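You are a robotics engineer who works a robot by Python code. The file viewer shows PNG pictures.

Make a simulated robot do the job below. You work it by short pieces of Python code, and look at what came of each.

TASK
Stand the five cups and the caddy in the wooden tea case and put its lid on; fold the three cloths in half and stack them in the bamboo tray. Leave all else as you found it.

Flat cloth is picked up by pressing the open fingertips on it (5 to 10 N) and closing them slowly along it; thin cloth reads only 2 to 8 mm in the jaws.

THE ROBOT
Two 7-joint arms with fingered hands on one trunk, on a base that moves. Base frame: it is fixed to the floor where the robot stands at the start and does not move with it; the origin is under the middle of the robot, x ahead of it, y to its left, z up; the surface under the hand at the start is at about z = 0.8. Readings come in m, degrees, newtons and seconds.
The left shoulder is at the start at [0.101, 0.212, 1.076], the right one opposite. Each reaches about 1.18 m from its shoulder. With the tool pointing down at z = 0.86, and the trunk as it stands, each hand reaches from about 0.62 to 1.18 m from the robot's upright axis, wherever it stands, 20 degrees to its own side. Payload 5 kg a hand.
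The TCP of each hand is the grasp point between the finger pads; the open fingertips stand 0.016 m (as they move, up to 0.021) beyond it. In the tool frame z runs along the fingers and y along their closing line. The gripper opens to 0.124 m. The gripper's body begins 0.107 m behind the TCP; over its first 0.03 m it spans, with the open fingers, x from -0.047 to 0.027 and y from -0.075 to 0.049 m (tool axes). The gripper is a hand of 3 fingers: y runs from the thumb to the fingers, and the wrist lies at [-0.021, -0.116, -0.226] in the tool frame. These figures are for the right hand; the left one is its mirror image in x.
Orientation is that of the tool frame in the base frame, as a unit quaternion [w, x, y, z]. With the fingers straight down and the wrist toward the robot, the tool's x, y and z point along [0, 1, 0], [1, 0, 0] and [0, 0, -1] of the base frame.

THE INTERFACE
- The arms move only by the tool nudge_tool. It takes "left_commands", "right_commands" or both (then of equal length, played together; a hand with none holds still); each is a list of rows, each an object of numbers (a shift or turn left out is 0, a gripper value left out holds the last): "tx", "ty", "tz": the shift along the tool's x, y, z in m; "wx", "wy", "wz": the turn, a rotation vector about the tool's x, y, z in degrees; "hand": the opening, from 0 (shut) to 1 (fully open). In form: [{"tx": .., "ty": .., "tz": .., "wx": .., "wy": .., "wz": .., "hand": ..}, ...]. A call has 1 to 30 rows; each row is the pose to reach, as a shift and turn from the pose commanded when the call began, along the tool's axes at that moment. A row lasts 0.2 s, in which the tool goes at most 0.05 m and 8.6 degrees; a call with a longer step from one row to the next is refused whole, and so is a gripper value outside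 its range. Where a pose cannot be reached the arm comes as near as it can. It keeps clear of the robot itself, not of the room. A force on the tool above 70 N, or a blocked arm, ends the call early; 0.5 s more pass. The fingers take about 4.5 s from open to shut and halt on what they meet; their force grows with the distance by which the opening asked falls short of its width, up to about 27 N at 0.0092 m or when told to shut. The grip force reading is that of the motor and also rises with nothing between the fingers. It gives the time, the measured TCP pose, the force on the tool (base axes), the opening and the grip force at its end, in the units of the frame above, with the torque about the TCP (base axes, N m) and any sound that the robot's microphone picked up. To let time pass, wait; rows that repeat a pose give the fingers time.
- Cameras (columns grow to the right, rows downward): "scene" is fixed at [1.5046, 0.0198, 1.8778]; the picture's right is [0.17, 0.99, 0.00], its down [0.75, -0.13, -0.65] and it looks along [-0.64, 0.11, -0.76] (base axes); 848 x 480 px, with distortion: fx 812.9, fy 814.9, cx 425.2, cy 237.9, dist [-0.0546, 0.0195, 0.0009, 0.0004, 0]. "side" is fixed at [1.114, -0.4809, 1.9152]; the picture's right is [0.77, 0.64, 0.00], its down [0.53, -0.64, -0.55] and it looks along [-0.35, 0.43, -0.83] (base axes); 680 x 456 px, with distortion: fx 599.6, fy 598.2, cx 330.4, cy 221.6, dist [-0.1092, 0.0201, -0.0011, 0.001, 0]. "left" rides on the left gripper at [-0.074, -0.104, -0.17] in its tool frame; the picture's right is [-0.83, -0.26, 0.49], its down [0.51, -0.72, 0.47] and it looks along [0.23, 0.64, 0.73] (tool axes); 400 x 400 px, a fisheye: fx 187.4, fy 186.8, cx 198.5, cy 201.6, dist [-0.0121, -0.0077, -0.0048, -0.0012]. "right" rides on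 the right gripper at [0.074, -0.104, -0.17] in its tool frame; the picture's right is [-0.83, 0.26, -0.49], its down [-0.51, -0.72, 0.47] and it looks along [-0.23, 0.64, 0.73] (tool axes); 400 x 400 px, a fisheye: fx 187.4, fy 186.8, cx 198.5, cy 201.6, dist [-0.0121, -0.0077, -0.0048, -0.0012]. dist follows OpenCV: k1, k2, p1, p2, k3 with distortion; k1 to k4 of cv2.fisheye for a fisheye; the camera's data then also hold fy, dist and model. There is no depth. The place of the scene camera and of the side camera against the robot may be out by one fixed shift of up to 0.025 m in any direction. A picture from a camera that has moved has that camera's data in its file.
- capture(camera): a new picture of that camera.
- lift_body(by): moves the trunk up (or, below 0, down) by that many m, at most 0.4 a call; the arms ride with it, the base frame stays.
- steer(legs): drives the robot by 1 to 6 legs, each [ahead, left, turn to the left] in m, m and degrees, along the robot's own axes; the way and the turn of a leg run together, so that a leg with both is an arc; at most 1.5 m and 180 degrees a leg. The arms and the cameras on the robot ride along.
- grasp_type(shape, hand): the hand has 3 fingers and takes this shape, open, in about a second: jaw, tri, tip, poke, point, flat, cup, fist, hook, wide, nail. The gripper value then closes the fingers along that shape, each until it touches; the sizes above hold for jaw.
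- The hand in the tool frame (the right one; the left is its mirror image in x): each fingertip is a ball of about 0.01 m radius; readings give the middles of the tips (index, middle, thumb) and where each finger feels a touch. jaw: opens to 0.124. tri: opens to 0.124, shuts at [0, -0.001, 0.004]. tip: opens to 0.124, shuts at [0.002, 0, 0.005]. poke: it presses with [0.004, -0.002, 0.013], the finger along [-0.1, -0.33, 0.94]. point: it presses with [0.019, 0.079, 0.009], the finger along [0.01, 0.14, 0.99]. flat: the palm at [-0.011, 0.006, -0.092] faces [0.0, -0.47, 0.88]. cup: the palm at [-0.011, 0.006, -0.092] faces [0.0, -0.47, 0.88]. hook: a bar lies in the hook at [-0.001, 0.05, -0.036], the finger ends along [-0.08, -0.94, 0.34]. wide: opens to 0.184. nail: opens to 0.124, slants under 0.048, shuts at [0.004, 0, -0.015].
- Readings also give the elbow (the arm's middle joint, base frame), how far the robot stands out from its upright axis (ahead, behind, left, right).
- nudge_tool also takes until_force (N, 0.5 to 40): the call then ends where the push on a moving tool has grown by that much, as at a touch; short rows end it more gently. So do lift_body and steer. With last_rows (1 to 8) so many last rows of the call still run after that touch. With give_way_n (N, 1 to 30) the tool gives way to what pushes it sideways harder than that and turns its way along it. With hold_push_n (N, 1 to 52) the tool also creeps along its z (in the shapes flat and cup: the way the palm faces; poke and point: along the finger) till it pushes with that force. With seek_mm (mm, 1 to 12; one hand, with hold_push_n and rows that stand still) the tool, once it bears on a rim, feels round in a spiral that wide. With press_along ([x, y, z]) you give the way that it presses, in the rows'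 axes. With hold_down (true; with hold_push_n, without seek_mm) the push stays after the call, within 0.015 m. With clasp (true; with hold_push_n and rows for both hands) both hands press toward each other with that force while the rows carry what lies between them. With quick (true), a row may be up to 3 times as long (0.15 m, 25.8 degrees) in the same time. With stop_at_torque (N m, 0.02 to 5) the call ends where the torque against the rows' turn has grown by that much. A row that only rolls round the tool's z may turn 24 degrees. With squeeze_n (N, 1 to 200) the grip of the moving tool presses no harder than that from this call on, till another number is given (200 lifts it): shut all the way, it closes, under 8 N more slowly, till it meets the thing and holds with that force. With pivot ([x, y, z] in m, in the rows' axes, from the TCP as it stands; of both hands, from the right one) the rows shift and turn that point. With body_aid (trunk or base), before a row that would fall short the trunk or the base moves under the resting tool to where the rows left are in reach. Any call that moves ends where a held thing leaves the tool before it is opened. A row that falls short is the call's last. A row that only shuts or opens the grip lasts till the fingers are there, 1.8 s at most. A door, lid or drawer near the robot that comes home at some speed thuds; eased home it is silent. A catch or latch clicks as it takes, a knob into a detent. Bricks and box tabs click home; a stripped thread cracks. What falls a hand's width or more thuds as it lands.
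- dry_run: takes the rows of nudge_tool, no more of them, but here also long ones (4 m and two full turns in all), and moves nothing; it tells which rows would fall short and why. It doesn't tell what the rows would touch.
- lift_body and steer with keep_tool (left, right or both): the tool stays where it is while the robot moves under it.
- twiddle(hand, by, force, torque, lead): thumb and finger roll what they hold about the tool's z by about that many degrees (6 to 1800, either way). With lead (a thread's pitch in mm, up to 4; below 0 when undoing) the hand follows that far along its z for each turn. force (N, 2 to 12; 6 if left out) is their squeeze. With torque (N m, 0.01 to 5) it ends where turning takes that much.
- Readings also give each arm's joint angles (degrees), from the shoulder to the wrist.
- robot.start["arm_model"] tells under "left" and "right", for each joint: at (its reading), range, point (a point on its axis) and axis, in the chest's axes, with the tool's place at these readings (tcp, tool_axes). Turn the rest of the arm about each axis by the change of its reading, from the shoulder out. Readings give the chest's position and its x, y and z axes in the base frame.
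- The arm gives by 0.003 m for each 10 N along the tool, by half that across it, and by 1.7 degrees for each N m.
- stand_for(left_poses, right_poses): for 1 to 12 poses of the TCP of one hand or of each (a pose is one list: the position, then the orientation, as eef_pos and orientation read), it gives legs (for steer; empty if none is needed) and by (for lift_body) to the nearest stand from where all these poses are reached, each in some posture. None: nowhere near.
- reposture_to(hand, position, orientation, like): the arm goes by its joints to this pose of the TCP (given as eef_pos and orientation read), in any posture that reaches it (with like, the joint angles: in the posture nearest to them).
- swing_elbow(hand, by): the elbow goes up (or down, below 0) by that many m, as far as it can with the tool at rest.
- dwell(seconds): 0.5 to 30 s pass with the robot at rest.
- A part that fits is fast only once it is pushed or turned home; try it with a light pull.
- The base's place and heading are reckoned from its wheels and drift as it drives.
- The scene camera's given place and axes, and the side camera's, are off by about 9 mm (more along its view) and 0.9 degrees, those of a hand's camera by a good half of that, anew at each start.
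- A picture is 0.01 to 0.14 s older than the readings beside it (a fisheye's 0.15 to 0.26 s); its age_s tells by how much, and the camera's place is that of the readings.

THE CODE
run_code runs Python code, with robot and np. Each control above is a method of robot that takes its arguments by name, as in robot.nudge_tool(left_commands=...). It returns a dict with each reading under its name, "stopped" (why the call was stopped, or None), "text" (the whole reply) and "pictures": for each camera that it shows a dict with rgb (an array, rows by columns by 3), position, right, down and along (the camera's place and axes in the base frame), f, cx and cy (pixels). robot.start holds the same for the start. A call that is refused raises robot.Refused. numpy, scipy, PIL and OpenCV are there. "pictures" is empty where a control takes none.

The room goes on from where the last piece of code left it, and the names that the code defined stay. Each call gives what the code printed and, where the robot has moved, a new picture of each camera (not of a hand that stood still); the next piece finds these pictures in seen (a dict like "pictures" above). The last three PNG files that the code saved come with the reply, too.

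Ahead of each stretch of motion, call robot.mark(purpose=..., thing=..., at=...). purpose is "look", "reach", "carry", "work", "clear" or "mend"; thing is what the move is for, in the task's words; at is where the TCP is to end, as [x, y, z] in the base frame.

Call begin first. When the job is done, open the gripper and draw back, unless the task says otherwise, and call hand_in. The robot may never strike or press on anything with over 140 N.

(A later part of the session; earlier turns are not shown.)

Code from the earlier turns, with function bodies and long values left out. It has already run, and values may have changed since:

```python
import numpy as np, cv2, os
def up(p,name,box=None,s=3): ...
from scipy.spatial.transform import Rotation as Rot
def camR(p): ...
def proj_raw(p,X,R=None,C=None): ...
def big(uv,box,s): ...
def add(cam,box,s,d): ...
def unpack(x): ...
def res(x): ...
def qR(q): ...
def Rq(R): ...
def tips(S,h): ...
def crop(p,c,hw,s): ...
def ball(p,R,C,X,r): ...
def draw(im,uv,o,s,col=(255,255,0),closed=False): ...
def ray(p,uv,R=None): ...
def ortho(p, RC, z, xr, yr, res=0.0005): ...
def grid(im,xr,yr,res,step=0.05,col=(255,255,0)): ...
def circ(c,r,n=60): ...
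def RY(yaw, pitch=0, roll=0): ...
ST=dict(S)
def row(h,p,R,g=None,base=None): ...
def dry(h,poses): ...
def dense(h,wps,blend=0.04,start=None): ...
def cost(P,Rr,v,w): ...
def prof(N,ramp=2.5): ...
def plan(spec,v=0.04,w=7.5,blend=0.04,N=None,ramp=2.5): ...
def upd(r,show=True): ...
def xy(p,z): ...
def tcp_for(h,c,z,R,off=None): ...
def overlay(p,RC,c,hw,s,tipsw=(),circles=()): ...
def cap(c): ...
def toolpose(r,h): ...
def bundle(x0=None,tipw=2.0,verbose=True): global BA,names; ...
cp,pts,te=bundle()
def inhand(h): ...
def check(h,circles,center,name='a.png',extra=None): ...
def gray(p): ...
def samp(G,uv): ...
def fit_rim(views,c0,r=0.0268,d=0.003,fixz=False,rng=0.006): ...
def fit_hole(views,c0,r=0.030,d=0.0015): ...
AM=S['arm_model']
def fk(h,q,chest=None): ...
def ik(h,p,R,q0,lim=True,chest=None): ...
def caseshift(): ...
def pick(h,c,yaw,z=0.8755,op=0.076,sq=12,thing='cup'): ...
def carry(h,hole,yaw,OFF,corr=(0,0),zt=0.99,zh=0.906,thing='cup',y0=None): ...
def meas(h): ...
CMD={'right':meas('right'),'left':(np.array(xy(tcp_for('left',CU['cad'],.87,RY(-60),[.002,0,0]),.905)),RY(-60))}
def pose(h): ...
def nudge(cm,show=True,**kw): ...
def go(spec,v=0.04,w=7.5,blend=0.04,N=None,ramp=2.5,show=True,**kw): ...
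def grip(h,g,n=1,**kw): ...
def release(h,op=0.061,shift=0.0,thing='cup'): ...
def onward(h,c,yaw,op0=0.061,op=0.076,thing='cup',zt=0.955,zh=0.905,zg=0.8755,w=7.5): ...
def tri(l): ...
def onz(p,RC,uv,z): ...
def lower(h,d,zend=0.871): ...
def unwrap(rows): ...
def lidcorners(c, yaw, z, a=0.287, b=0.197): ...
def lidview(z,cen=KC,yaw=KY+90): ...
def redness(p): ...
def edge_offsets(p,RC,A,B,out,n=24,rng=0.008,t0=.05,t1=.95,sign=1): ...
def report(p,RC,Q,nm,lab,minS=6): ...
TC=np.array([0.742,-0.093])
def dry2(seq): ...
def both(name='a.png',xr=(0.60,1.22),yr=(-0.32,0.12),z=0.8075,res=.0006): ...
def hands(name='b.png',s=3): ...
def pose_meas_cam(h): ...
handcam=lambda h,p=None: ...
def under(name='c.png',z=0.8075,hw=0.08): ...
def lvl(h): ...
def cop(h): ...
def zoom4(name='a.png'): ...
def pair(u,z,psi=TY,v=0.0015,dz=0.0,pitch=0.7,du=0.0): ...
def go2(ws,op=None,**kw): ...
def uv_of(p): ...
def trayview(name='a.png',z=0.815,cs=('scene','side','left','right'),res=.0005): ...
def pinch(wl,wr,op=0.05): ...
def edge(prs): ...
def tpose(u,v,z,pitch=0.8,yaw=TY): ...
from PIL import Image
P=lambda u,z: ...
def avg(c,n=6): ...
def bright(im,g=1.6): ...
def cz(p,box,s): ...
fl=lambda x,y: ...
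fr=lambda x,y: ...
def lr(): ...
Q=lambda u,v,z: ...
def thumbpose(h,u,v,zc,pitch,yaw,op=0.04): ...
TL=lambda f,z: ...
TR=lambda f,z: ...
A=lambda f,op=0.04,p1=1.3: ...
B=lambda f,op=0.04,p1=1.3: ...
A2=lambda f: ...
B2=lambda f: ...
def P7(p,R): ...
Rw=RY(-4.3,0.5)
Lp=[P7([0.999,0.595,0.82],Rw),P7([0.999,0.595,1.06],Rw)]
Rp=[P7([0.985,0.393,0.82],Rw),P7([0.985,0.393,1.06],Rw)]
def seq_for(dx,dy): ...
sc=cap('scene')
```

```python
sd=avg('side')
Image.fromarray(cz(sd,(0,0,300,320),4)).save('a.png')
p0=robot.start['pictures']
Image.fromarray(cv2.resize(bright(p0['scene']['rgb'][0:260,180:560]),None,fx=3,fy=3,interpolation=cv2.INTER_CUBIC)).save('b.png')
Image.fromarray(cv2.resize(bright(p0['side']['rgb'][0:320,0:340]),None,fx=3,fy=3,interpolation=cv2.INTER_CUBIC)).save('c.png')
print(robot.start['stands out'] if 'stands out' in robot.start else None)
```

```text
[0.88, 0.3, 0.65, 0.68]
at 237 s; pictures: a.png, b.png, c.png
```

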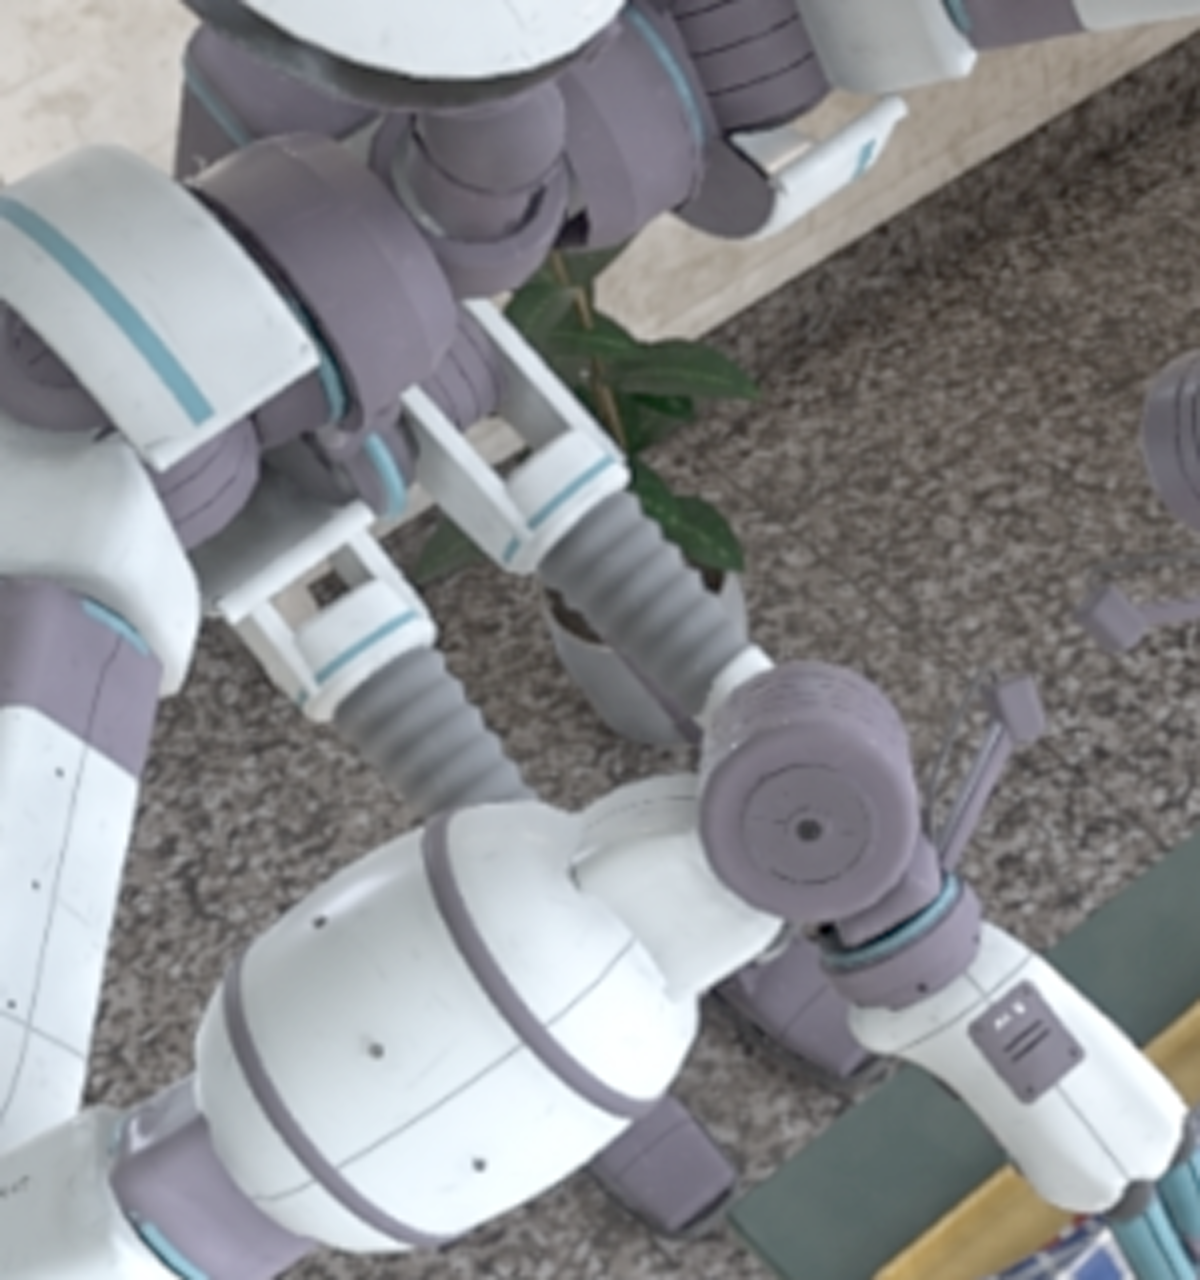

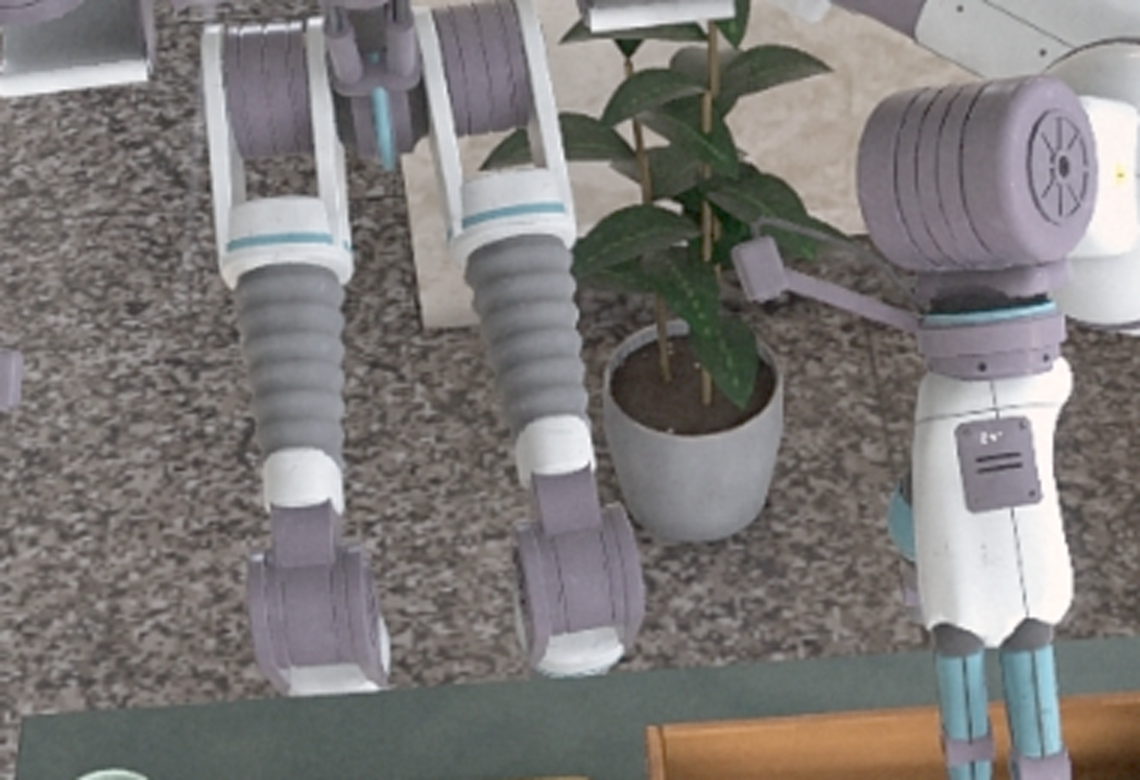

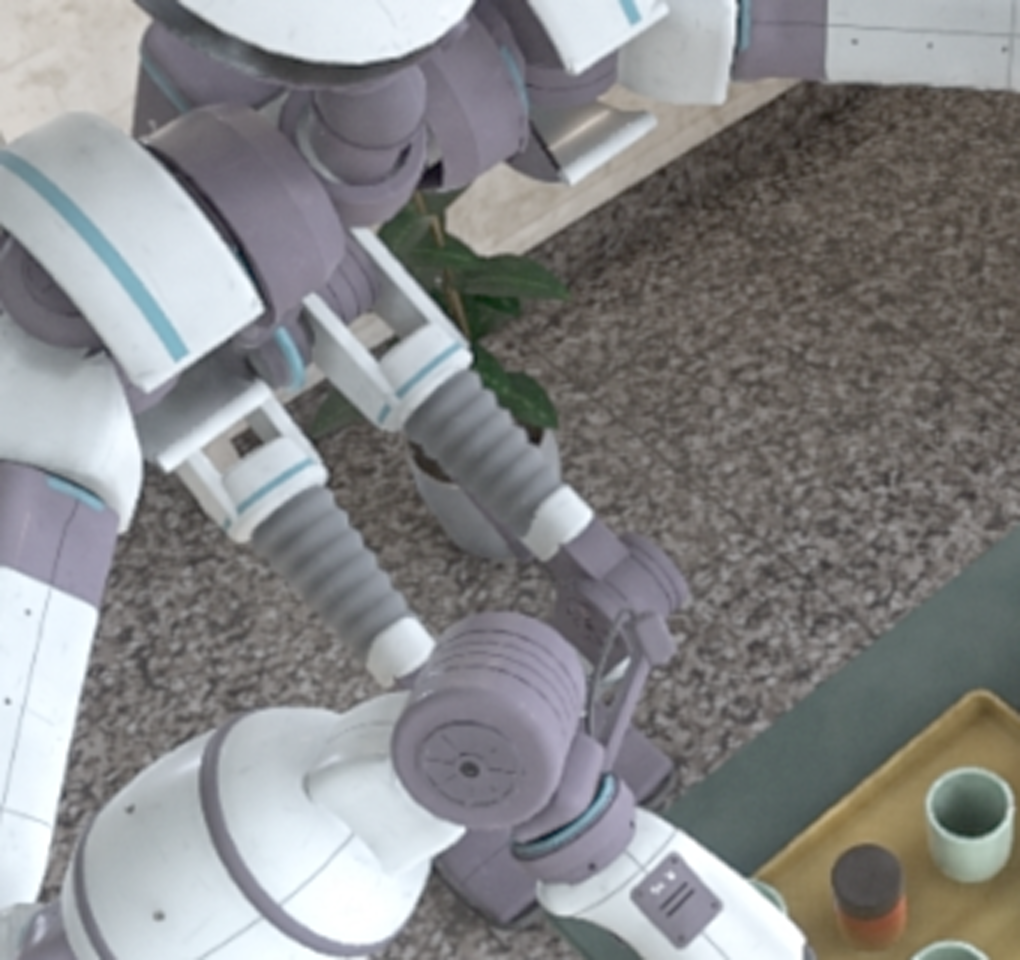

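```python
a,b=p0['scene'],p0['side']
for n,u1,u2 in(('top right',(456.7,23.3),(190,98.3)),('low front',(426.7,135),(184,142.7)),('left',(341.7,56),(102.7,145.7)),('left2',(370,92),(102.7,145.7)),('stem top',(417.5,8),(140,68))):
    print(n,tri([(a,cp['scene'],np.array(u1)),(b,cp['side'],np.array(u2))]))
for dx,dy in((0.07,0.13),(0.08,0.12),(0.09,0.11)):
    S_=seq_for(dx,dy)
    a_,b_=pair(-0.065,0.83); S_.append((a_[0]-[dx,dy,0],b_[0]-[dx,dy,0],a_[1]))
    t=robot.dry_run(left_commands=[row('left',x,R) for x,y,R in S_],right_commands=[row('right',y,R) for x,y,R in S_])['text']
    print(dx,dy,[l[:260] for l in t.split('\n') if 'fingertips' not in l])
```

```text
top right (array([-0.07427767,  0.30633143,  0.69368195]), [array([-17.7,  26.6]), array([  2.6, -25.1])])
low front (array([-0.21928024,  0.29855625,  0.28488291]), [array([-0.3,  0.7]), array([-0.1, -0.6])])
left (array([-0.27481249,  0.0530688 ,  0.50996624]), [array([-8.4, 14.9]), array([ -0. , -14.4])])
left2 (array([-0.61181346,  0.16489943,  0.12428127]), [array([-2.4,  5.1]), array([-0.4, -4.6])])
stem top (array([-0.32795529,  0.28407108,  0.61935467]), [array([-3.7,  8.5]), array([-0.6, -7.5])])
0.07 0.13 ['every row is in reach']
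0.08 0.12 ['every row is in reach']
0.09 0.11 ['every row is in reach']
at 237 s; pictures: scene, side
```

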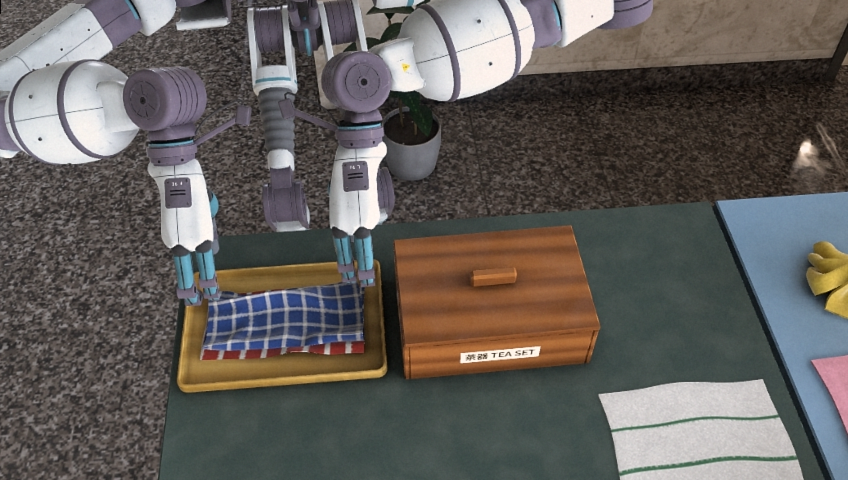

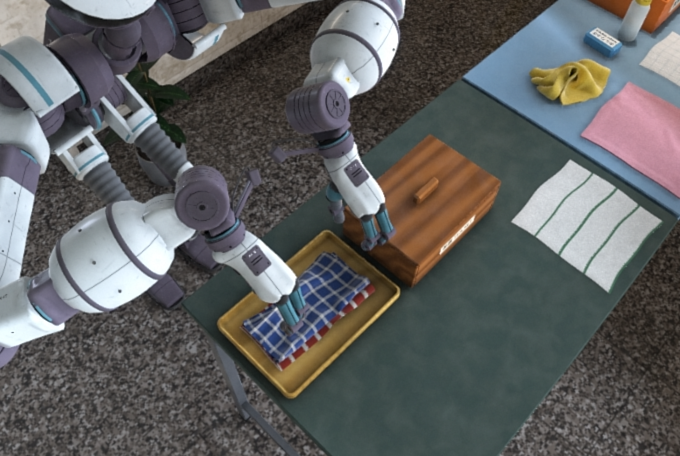

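```python
robot.mark(purpose="reach", thing="white cloth", at=[0.81,0.17,0.973])
r=robot.steer(legs=[[0.06,0.14,0]]); upd(r)
for h in('left','right'): CMD[h]=meas(h)
print(ST['robot x, y, heading'],ST['chest position'],ST['chest axes'])
trayview('tv.png',z=0.822)
```

```text
t 238.8 stopped: None
  left [0.8132, 0.1735, 0.9724] yaw -4.1 z [ 0.005 -0.006 -1.   ] F [0.2, 0.7, 0.2] w 0.0571 gf 0.0
  right [0.8023, -0.0371, 0.9726] yaw -4.5 z [ 0.008 -0.003 -1.   ] F [-0.1, 0.5, 0.4] w 0.065 gf 0.1
[0.0627, 0.1434, -0.1] [0.1467, 0.1432, 1.0909] [[0.8031, -0.001, -0.5958], [0.0, 1.0, -0.0017], [0.5958, 0.0014, 0.8031]]
at 239 s; pictures: scene, right, left, side, tv.png
```

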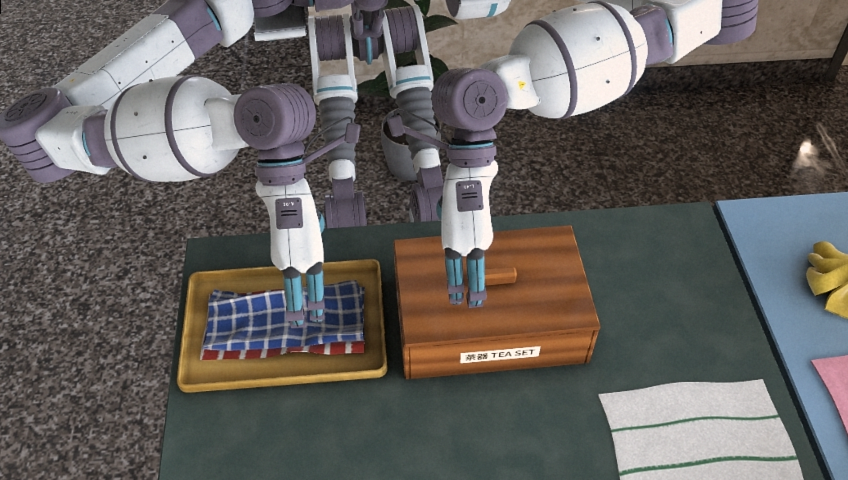

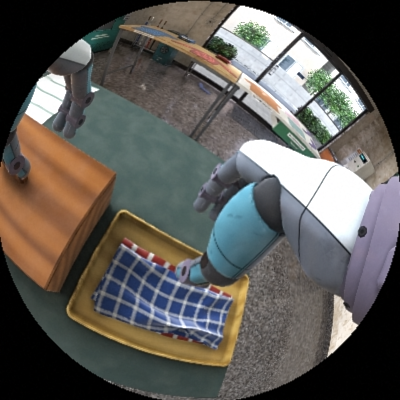

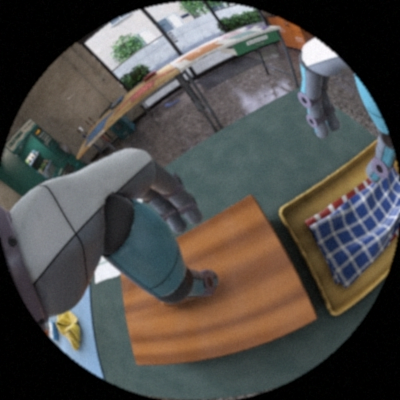

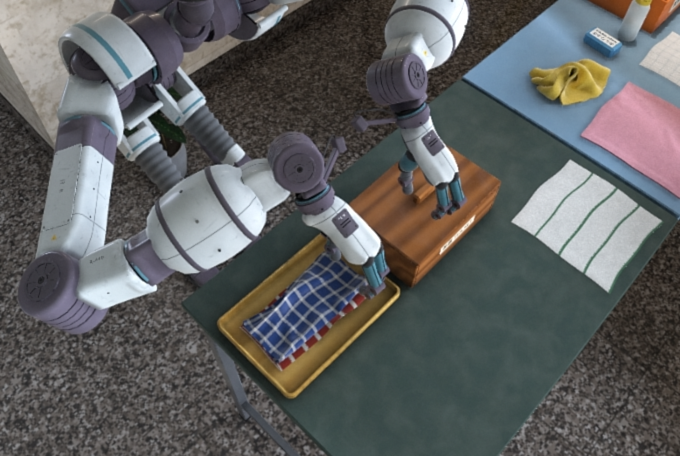

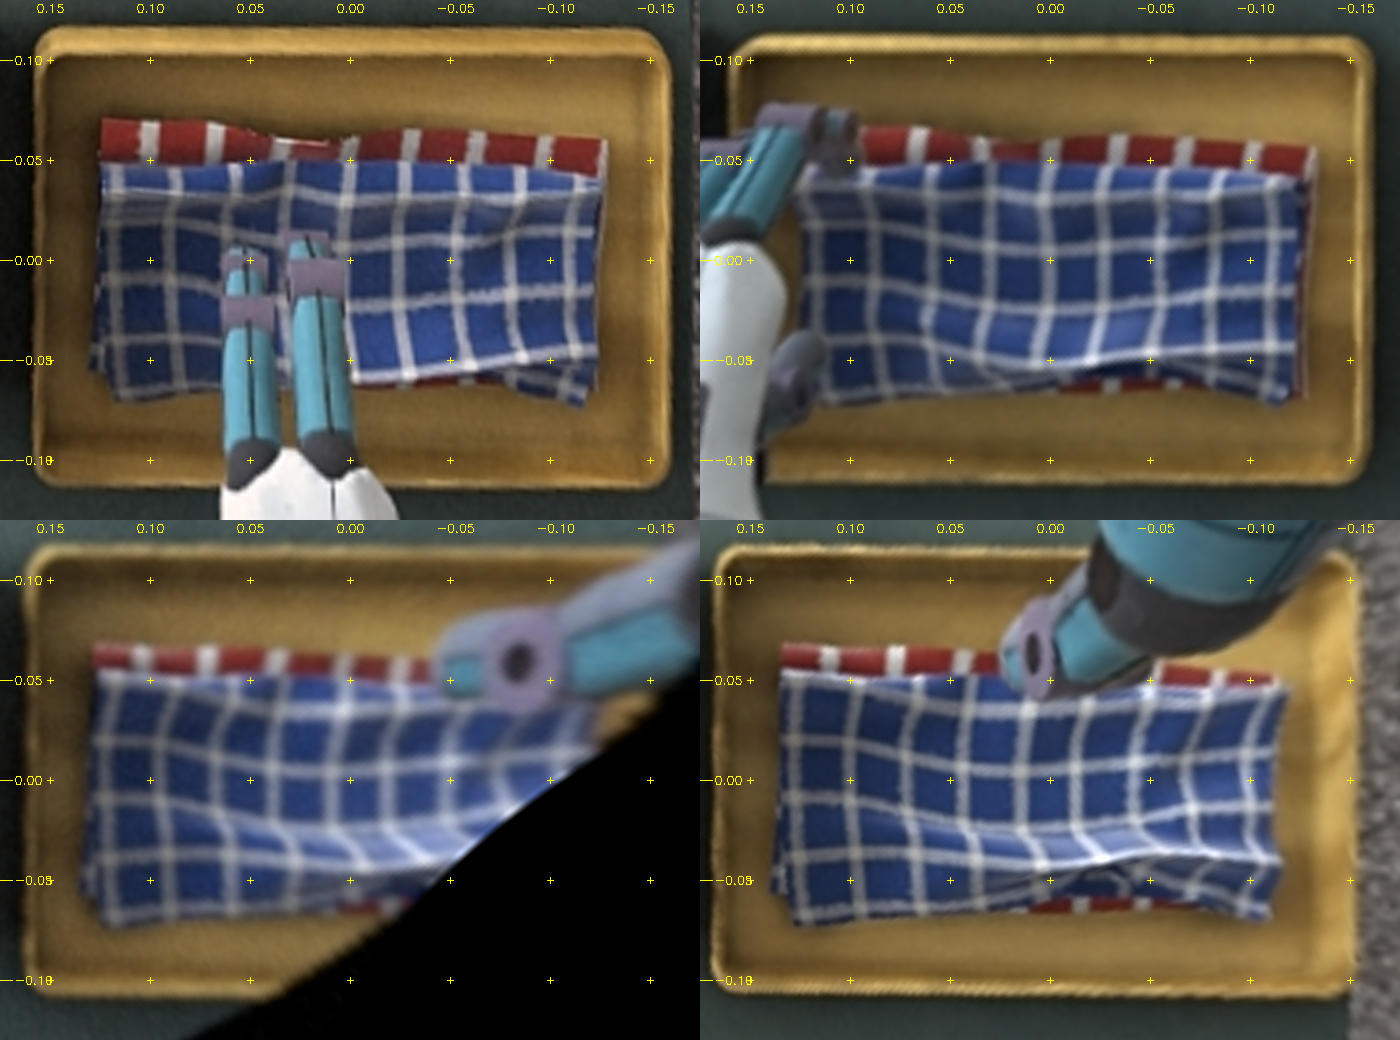

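```python
Rw=RY(-4.6,0.5)
WL=np.array([1.007,0.600]); WR=np.array([0.990,0.398])
sp={'left':([(np.array([0.985,0.56,0.985]),Rw),(np.array([*WL,0.93]),Rw),(np.array([*WL,0.875]),Rw)],0.046),
    'right':([(np.array([0.968,0.352,0.985]),Rw),(np.array([*WR,0.93]),Rw),(np.array([*WR,0.875]),Rw)],0.046)}
cm=plan(sp,v=0.042,blend=0.05)
d=robot.dry_run(**cm); print(len(cm['left_commands']),d['text'][:500])
if d['text'].startswith('every'):
    robot.mark(purpose="reach", thing="white cloth", at=[*WL,0.875])
    r=nudge(cm); print(ST['left_elbow'],ST['right_elbow'],ST['right_joint angles'])
    under('c.png')
```

```text
16 every row is in reach
left fingertips at the last pose, as now bent (base frame): [[1.044, 0.588, 0.872], [1.045, 0.611, 0.873], [0.967, 0.602, 0.873]]
right fingertips at the last pose, as now bent (base frame): [[1.032, 0.402, 0.872], [1.03, 0.377, 0.872], [0.946, 0.4, 0.872]]
t 242.4 stopped: None
  left [1.006, 0.5989, 0.8769] yaw -4.6 z [ 0.011  0.002 -1.   ] F [0.6, -0.1, 0.3] w 0.0469 gf 0.0
  right [0.9887, 0.3964, 0.8775] yaw -4.5 z [ 0.007  0.004 -1.   ] F [-0.3, -0.3, 0.7] w 0.0465 gf 0.2
   {"left joints allow a turn about the tool's z of": [70.0, -80.0], "right joints allow a turn about the tool's z of": [40.0, -50.0]}
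[0.4591, 0.729, 1.1099] [0.635, 0.0088, 1.0861] [127.0, -5.2, -87.8, 57.4, -125.5, 77.9, -109.8]
at 242 s; pictures: scene, right, left, side, c.png
```

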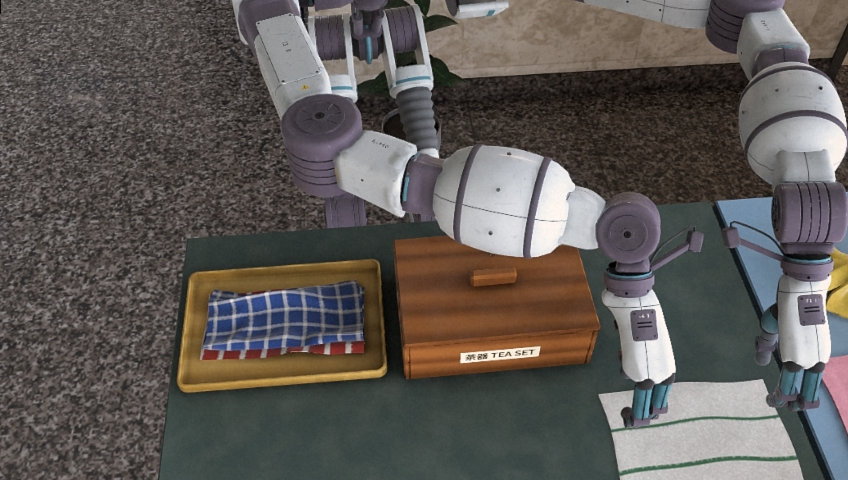

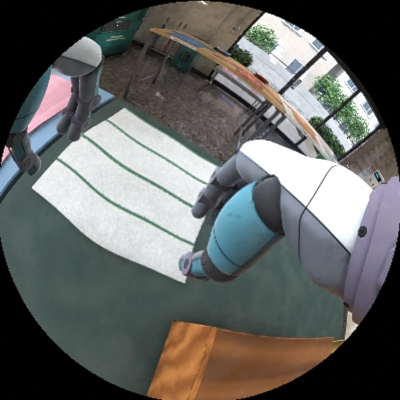

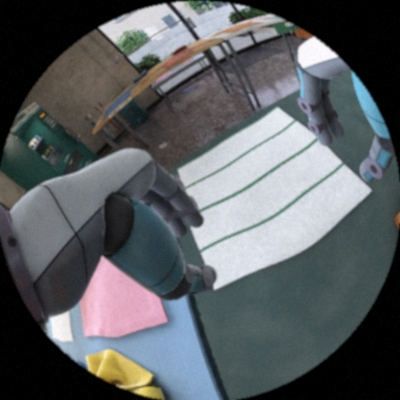

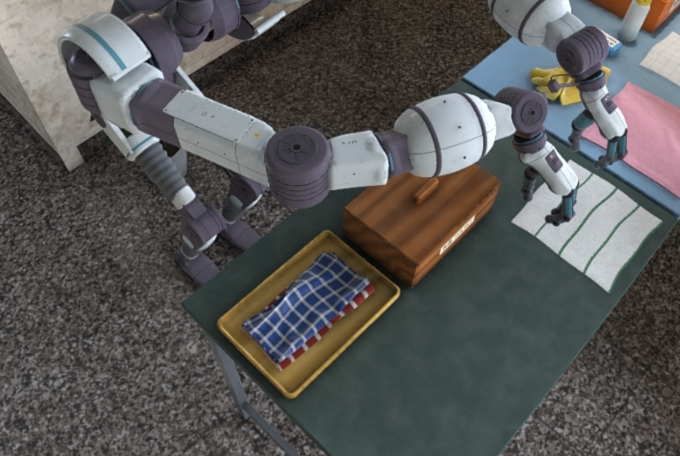

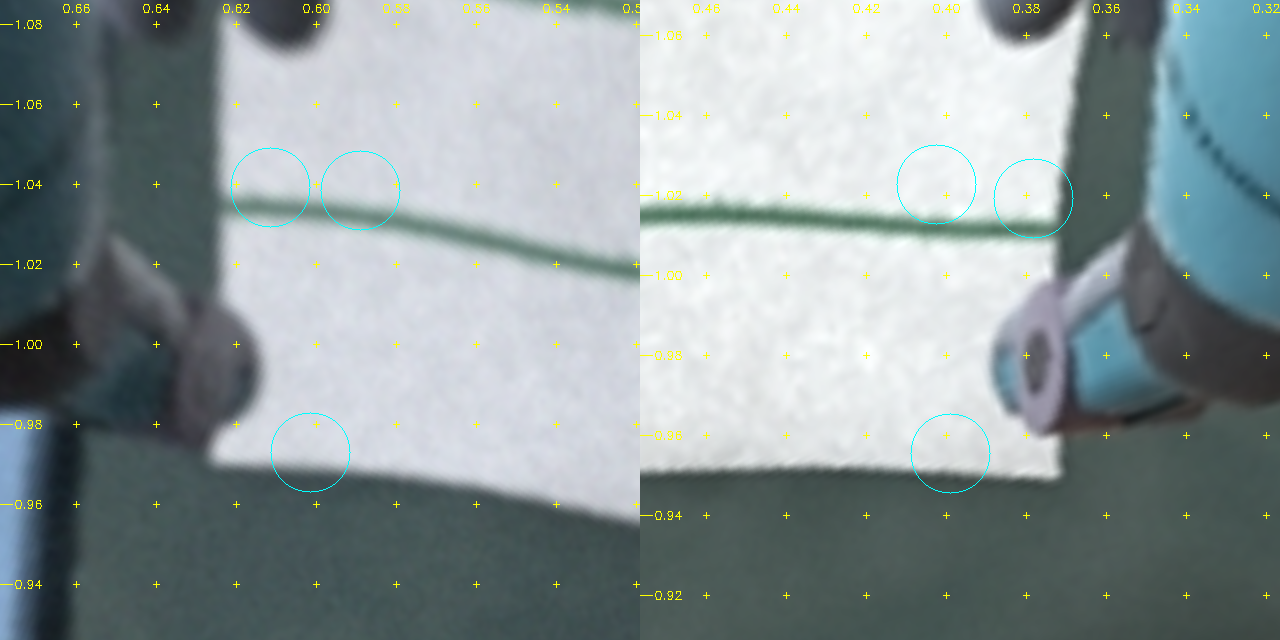

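```python
WL=np.array([1.0125,0.599]); WR=np.array([0.9935,0.4015])
robot.mark(purpose="reach", thing="white cloth", at=[*WL,0.83])
r=go({'left':([(np.array([*WL,0.831]),Rw)],0.046),'right':([(np.array([*WR,0.832]),Rw)],0.046)},v=0.018,ramp=1.5)
print(ST['right_elbow'])
under('c.png',z=0.808)
```

```text
t 243.7 stopped: None
  left [1.0117, 0.5976, 0.8328] yaw -4.6 z [ 0.009  0.005 -1.   ] F [0.2, 0.3, 0.1] w 0.0469 gf 0.0
  right [0.9929, 0.4002, 0.8341] yaw -4.5 z [ 0.007  0.004 -1.   ] F [-0.3, 0.2, 0.6] w 0.0465 gf 0.0
   {"left joints allow a turn about the tool's z of": [70.0, -60.0], "right joints allow a turn about the tool's z of": [40.0, -50.0]}
[0.6332, 0.015, 1.064]
at 244 s; pictures: scene, right, left, side, c.png
```

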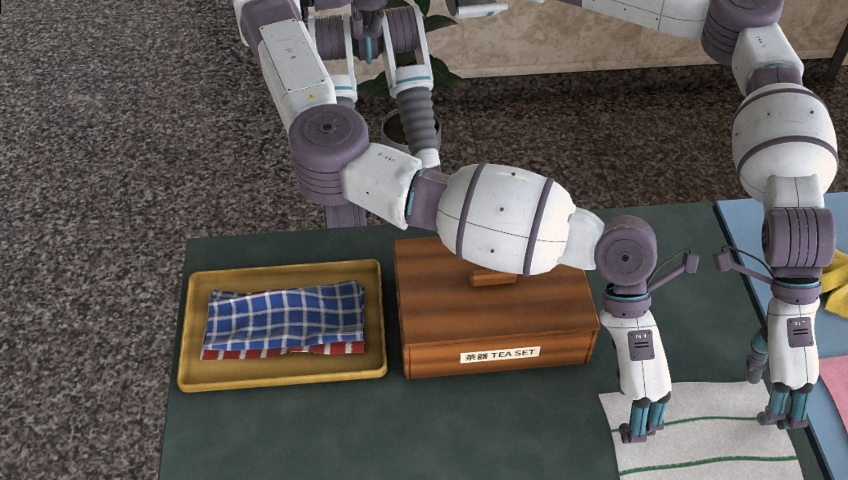

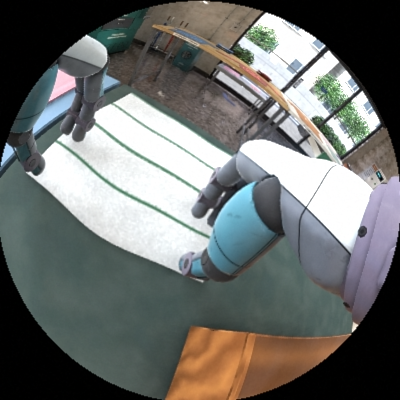

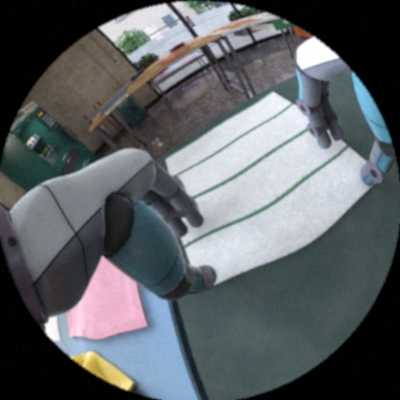

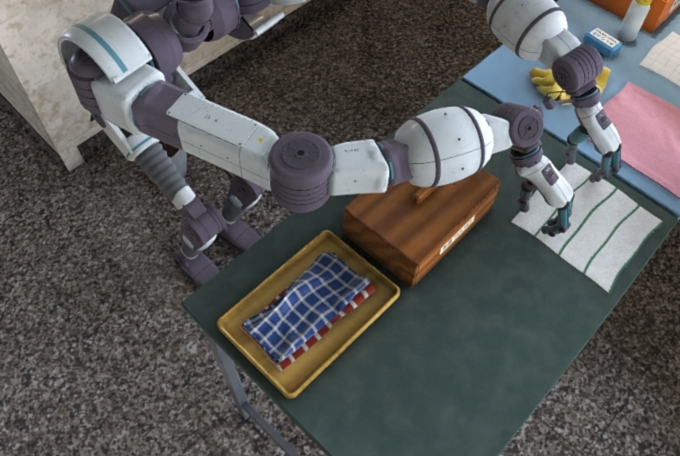

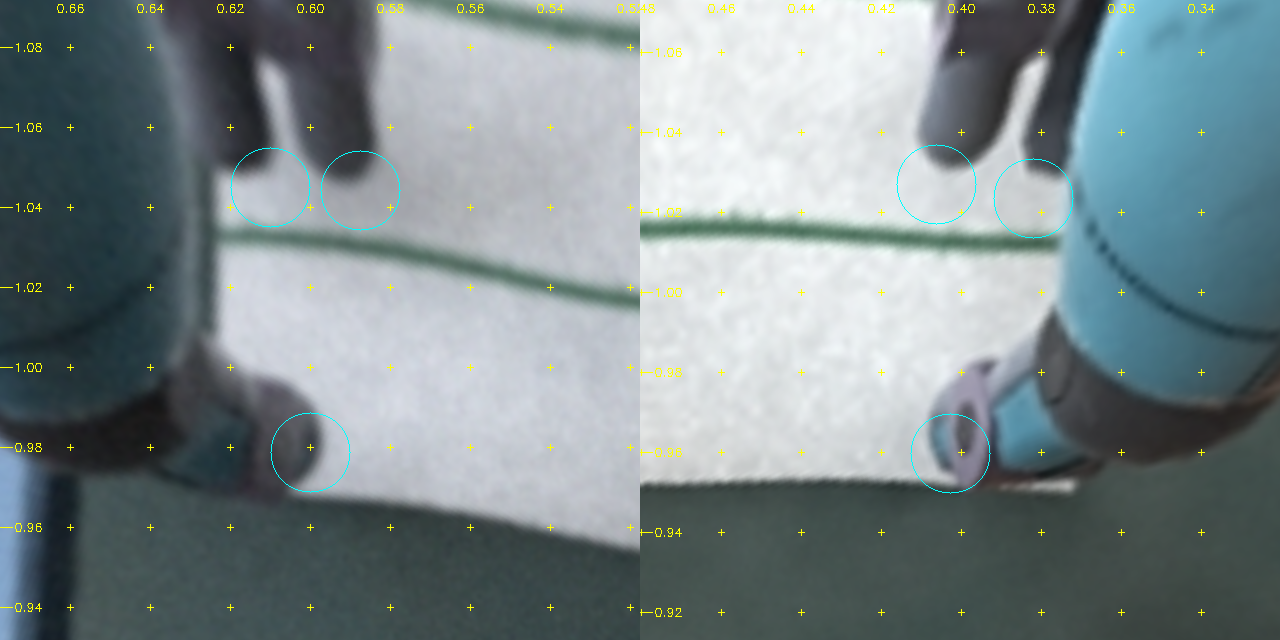

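```python
robot.mark(purpose="work", thing="white cloth", at=[*WL,0.82])
WR=np.array([0.9945,0.4015])
cm={'left_commands':[row('left',[*WL,z],Rw) for z in(0.826,0.8225,0.821,0.821,0.821,0.821)],
    'right_commands':[row('right',[*WR,z],Rw) for z in(0.827,0.8235,0.822,0.822,0.822,0.822)]}
r=nudge(cm,hold_push_n=7); print(cop('left'),cop('right'),ST['left_torque'],ST['right_torque'])
```

```text
t 245.0 stopped: None
  left [1.0114, 0.597, 0.82] yaw -4.6 z [ 0.009  0.005 -1.   ] F [0.1, 0.3, 7.6] w 0.0469 gf 0.1
  right [0.9929, 0.4001, 0.8208] yaw -4.5 z [ 0.007  0.004 -1.   ] F [0.9, 0.8, 8.2] w 0.0465 gf 0.1
   {'left_mean force': [0.39, 0.62, 7.51], 'left_touch': [[-0.0126, 0.0343, 0.0163], None, [-0.0043, -0.0383, 0.0163]], 'right_mean force': [1.0, 0.69, 7.97], "left joints allow a turn about the tool's z of": [70.0, -60.0], "right joints allow a turn about the tool's z of": [40.0, -50.0]}
-0.0239 -0.0041 [0.04, 0.18, -0.03] [-0.1, 0.02, -0.02]
at 245 s; pictures: scene, right, left, side
```

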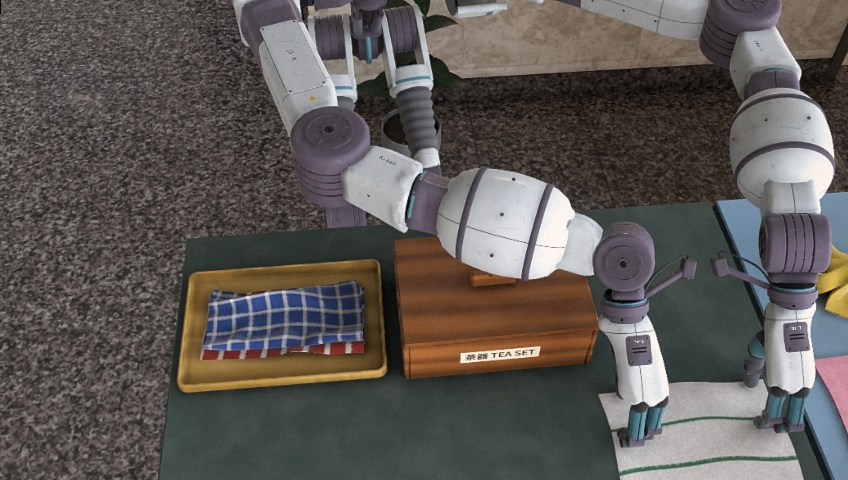

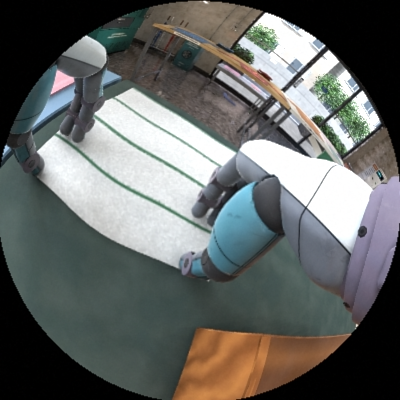

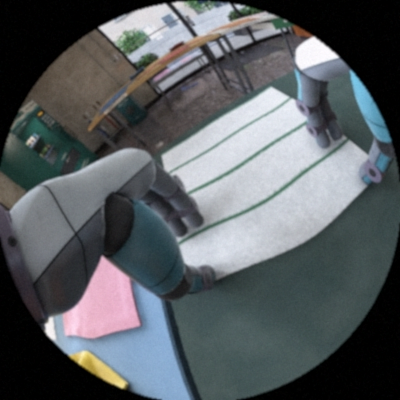

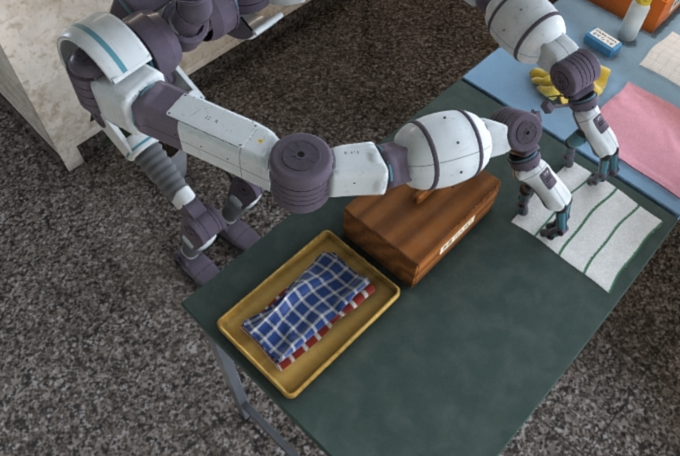

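```python
r=pinch(0.35,-0.42,op=0.046)
for h in('left','right'): CMD[h]=meas(h)
pl,Rl=meas('left'); pr,Rr=meas('right')
robot.mark(purpose="carry", thing="white cloth", at=(pl+[0.008,0,0.055]).round(4).tolist())
r=go({'left':([(pl+[0.008,0,0.055],Rw)],None),'right':([(pr+[0.008,0,0.055],Rw)],None)},v=0.018,ramp=1.5)
zoom4('z4.png')
```

```text
t 251.8 stopped: None
  left [1.0117, 0.5971, 0.8192] yaw -4.6 z [ 0.013  0.004 -1.   ] F [0.4, 1.2, 7.5] w 0.0092 gf 26.2
  right [0.9926, 0.4012, 0.8201] yaw -4.4 z [ 0.02   0.005 -1.   ] F [0.6, 3.2, 6.6] w 0.0003 gf 27.0
   {'left_mean force': [-0.14, 0.02, 6.81], 'left_touch': [[-0.0145, 0.0184, 0.0161], None, None], 'right_mean force': [-0.29, 2.36, 6.8], "left joints allow a turn about the tool's z of": [70.0, -80.0], "right joints allow a turn about the tool's z of": [40.0, -50.0]}
t 253.3 stopped: None
  left [1.0205, 0.5979, 0.8687] yaw -4.8 z [ 0.004 -0.004 -1.   ] F [0.2, 0.0, -0.1] w 0.0092 gf 27.4
  right [1.0024, 0.3999, 0.87] yaw -4.9 z [ 0.005 -0.006 -1.   ] F [-0.2, 0.2, 0.5] w 0.0003 gf 27.1
   {"left joints allow a turn about the tool's z of": [70.0, -60.0], "right joints allow a turn about the tool's z of": [30.0, -50.0]}
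at 253 s; pictures: scene, right, left, side, z4.png
```

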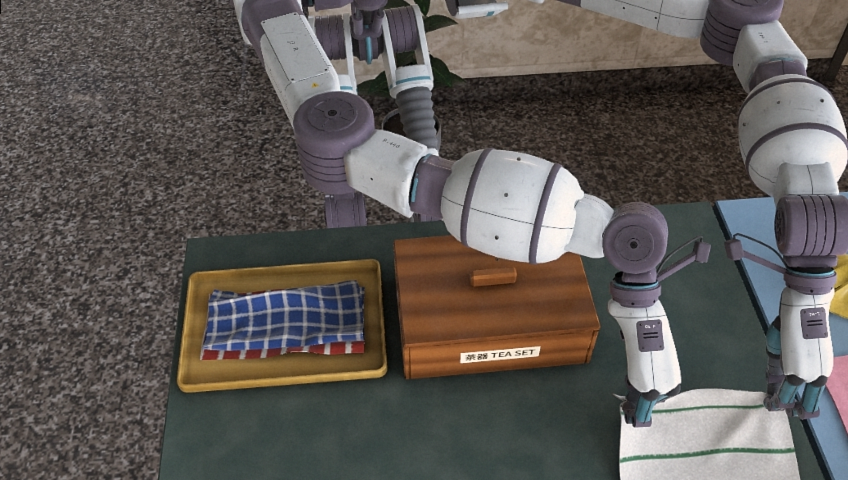

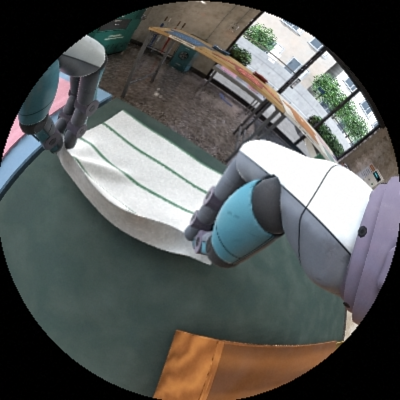

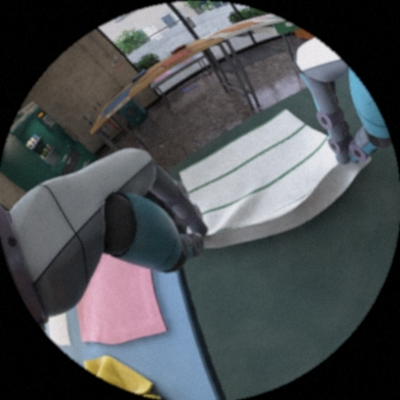

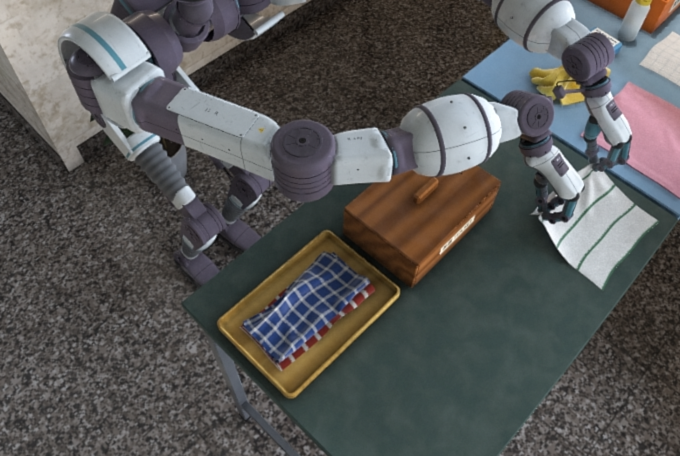

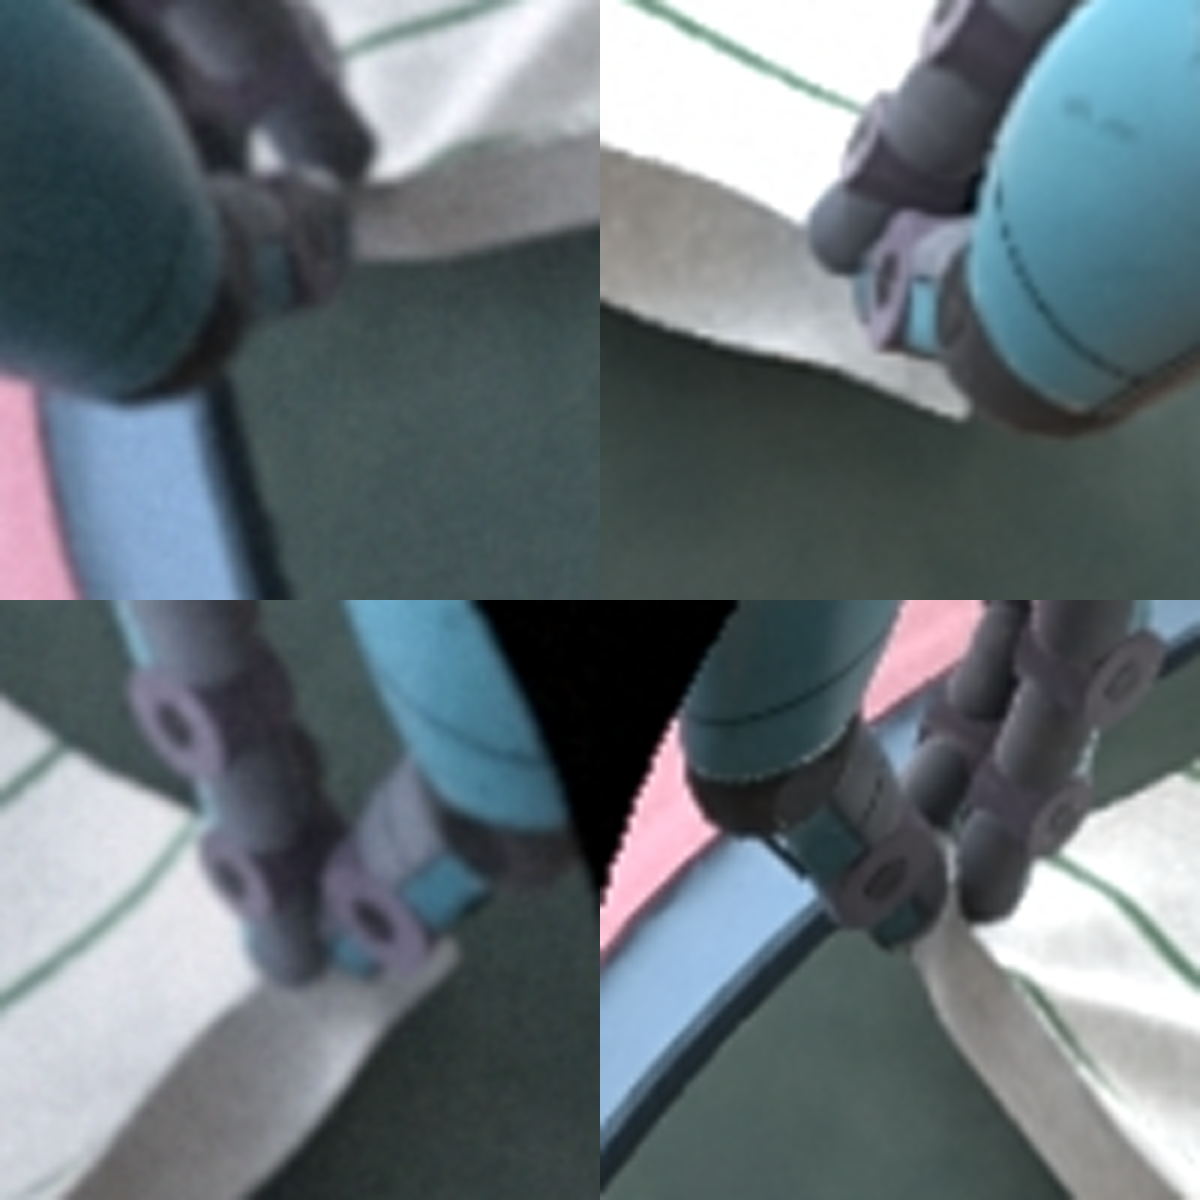

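```python
pl,_=meas('left'); pr,_=meas('right')
D=float(np.linalg.norm((pl-pr)[:2])); print(D)
TC0=TC.copy(); TC=TC0+np.array([0.003,0.005])   # told frame after the step
M=(pl+pr)/2; u0,v0=uv_of(M); psi0=np.degrees(np.arctan2(-(pl-pr)[0],(pl-pr)[1])); print(u0,v0,psi0)
ws=[pair(u0+0.012,0.97,psi=psi0,v=v0,pitch=0.5),pair(u0+0.012,1.075,psi=psi0,v=v0-0.02,pitch=0.5),pair(u0+0.01,1.08,v=v0-0.2,pitch=0.5)]
cm=plan({'left':([w[0] for w in ws],None),'right':([w[1] for w in ws],None)},v=0.026,blend=0.06)
d=robot.dry_run(**cm)['text']; print(len(cm['left_commands']),d[:300])
if d.startswith('every'):
    robot.mark(purpose="carry", thing="white cloth", at=ws[-1][0][0].round(3).tolist())
    r=nudge(cm); zoom4('z4.png')
```

```text
0.1988255768255181
0.2227509445622498 0.6048381843076919 -5.223127670174408
17 every row is in reach
left fingertips at the last pose, as now bent (base frame): [[1.034, 0.389, 1.071], [1.038, 0.413, 1.073], [1.02, 0.4, 1.075]]
right fingertips at the last pose, as now bent (base frame): [[1.001, 0.206, 1.072], [1.009, 0.184, 1.073], [0.995, 0.195, 1.076]]
t 257.3 stopped: None
  left [1.0166, 0.3987, 1.0749] yaw -4.3 z [ 0.001 -0.004 -1.   ] F [0.1, 0.0, -0.1] w 0.0092 gf 27.5
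  right [1.0005, 0.1997, 1.0759] yaw -4.3 z [ 0.006 -0.003 -1.   ] F [0.1, 0.1, 0.6] w 0.0 gf 27.0
   {"left joints allow a turn about the tool's z of": [80.0, -70.0], "right joints allow a turn about the tool's z of": [80.0, -40.0]}
at 258 s; pictures: scene, right, left, side, z4.png
```

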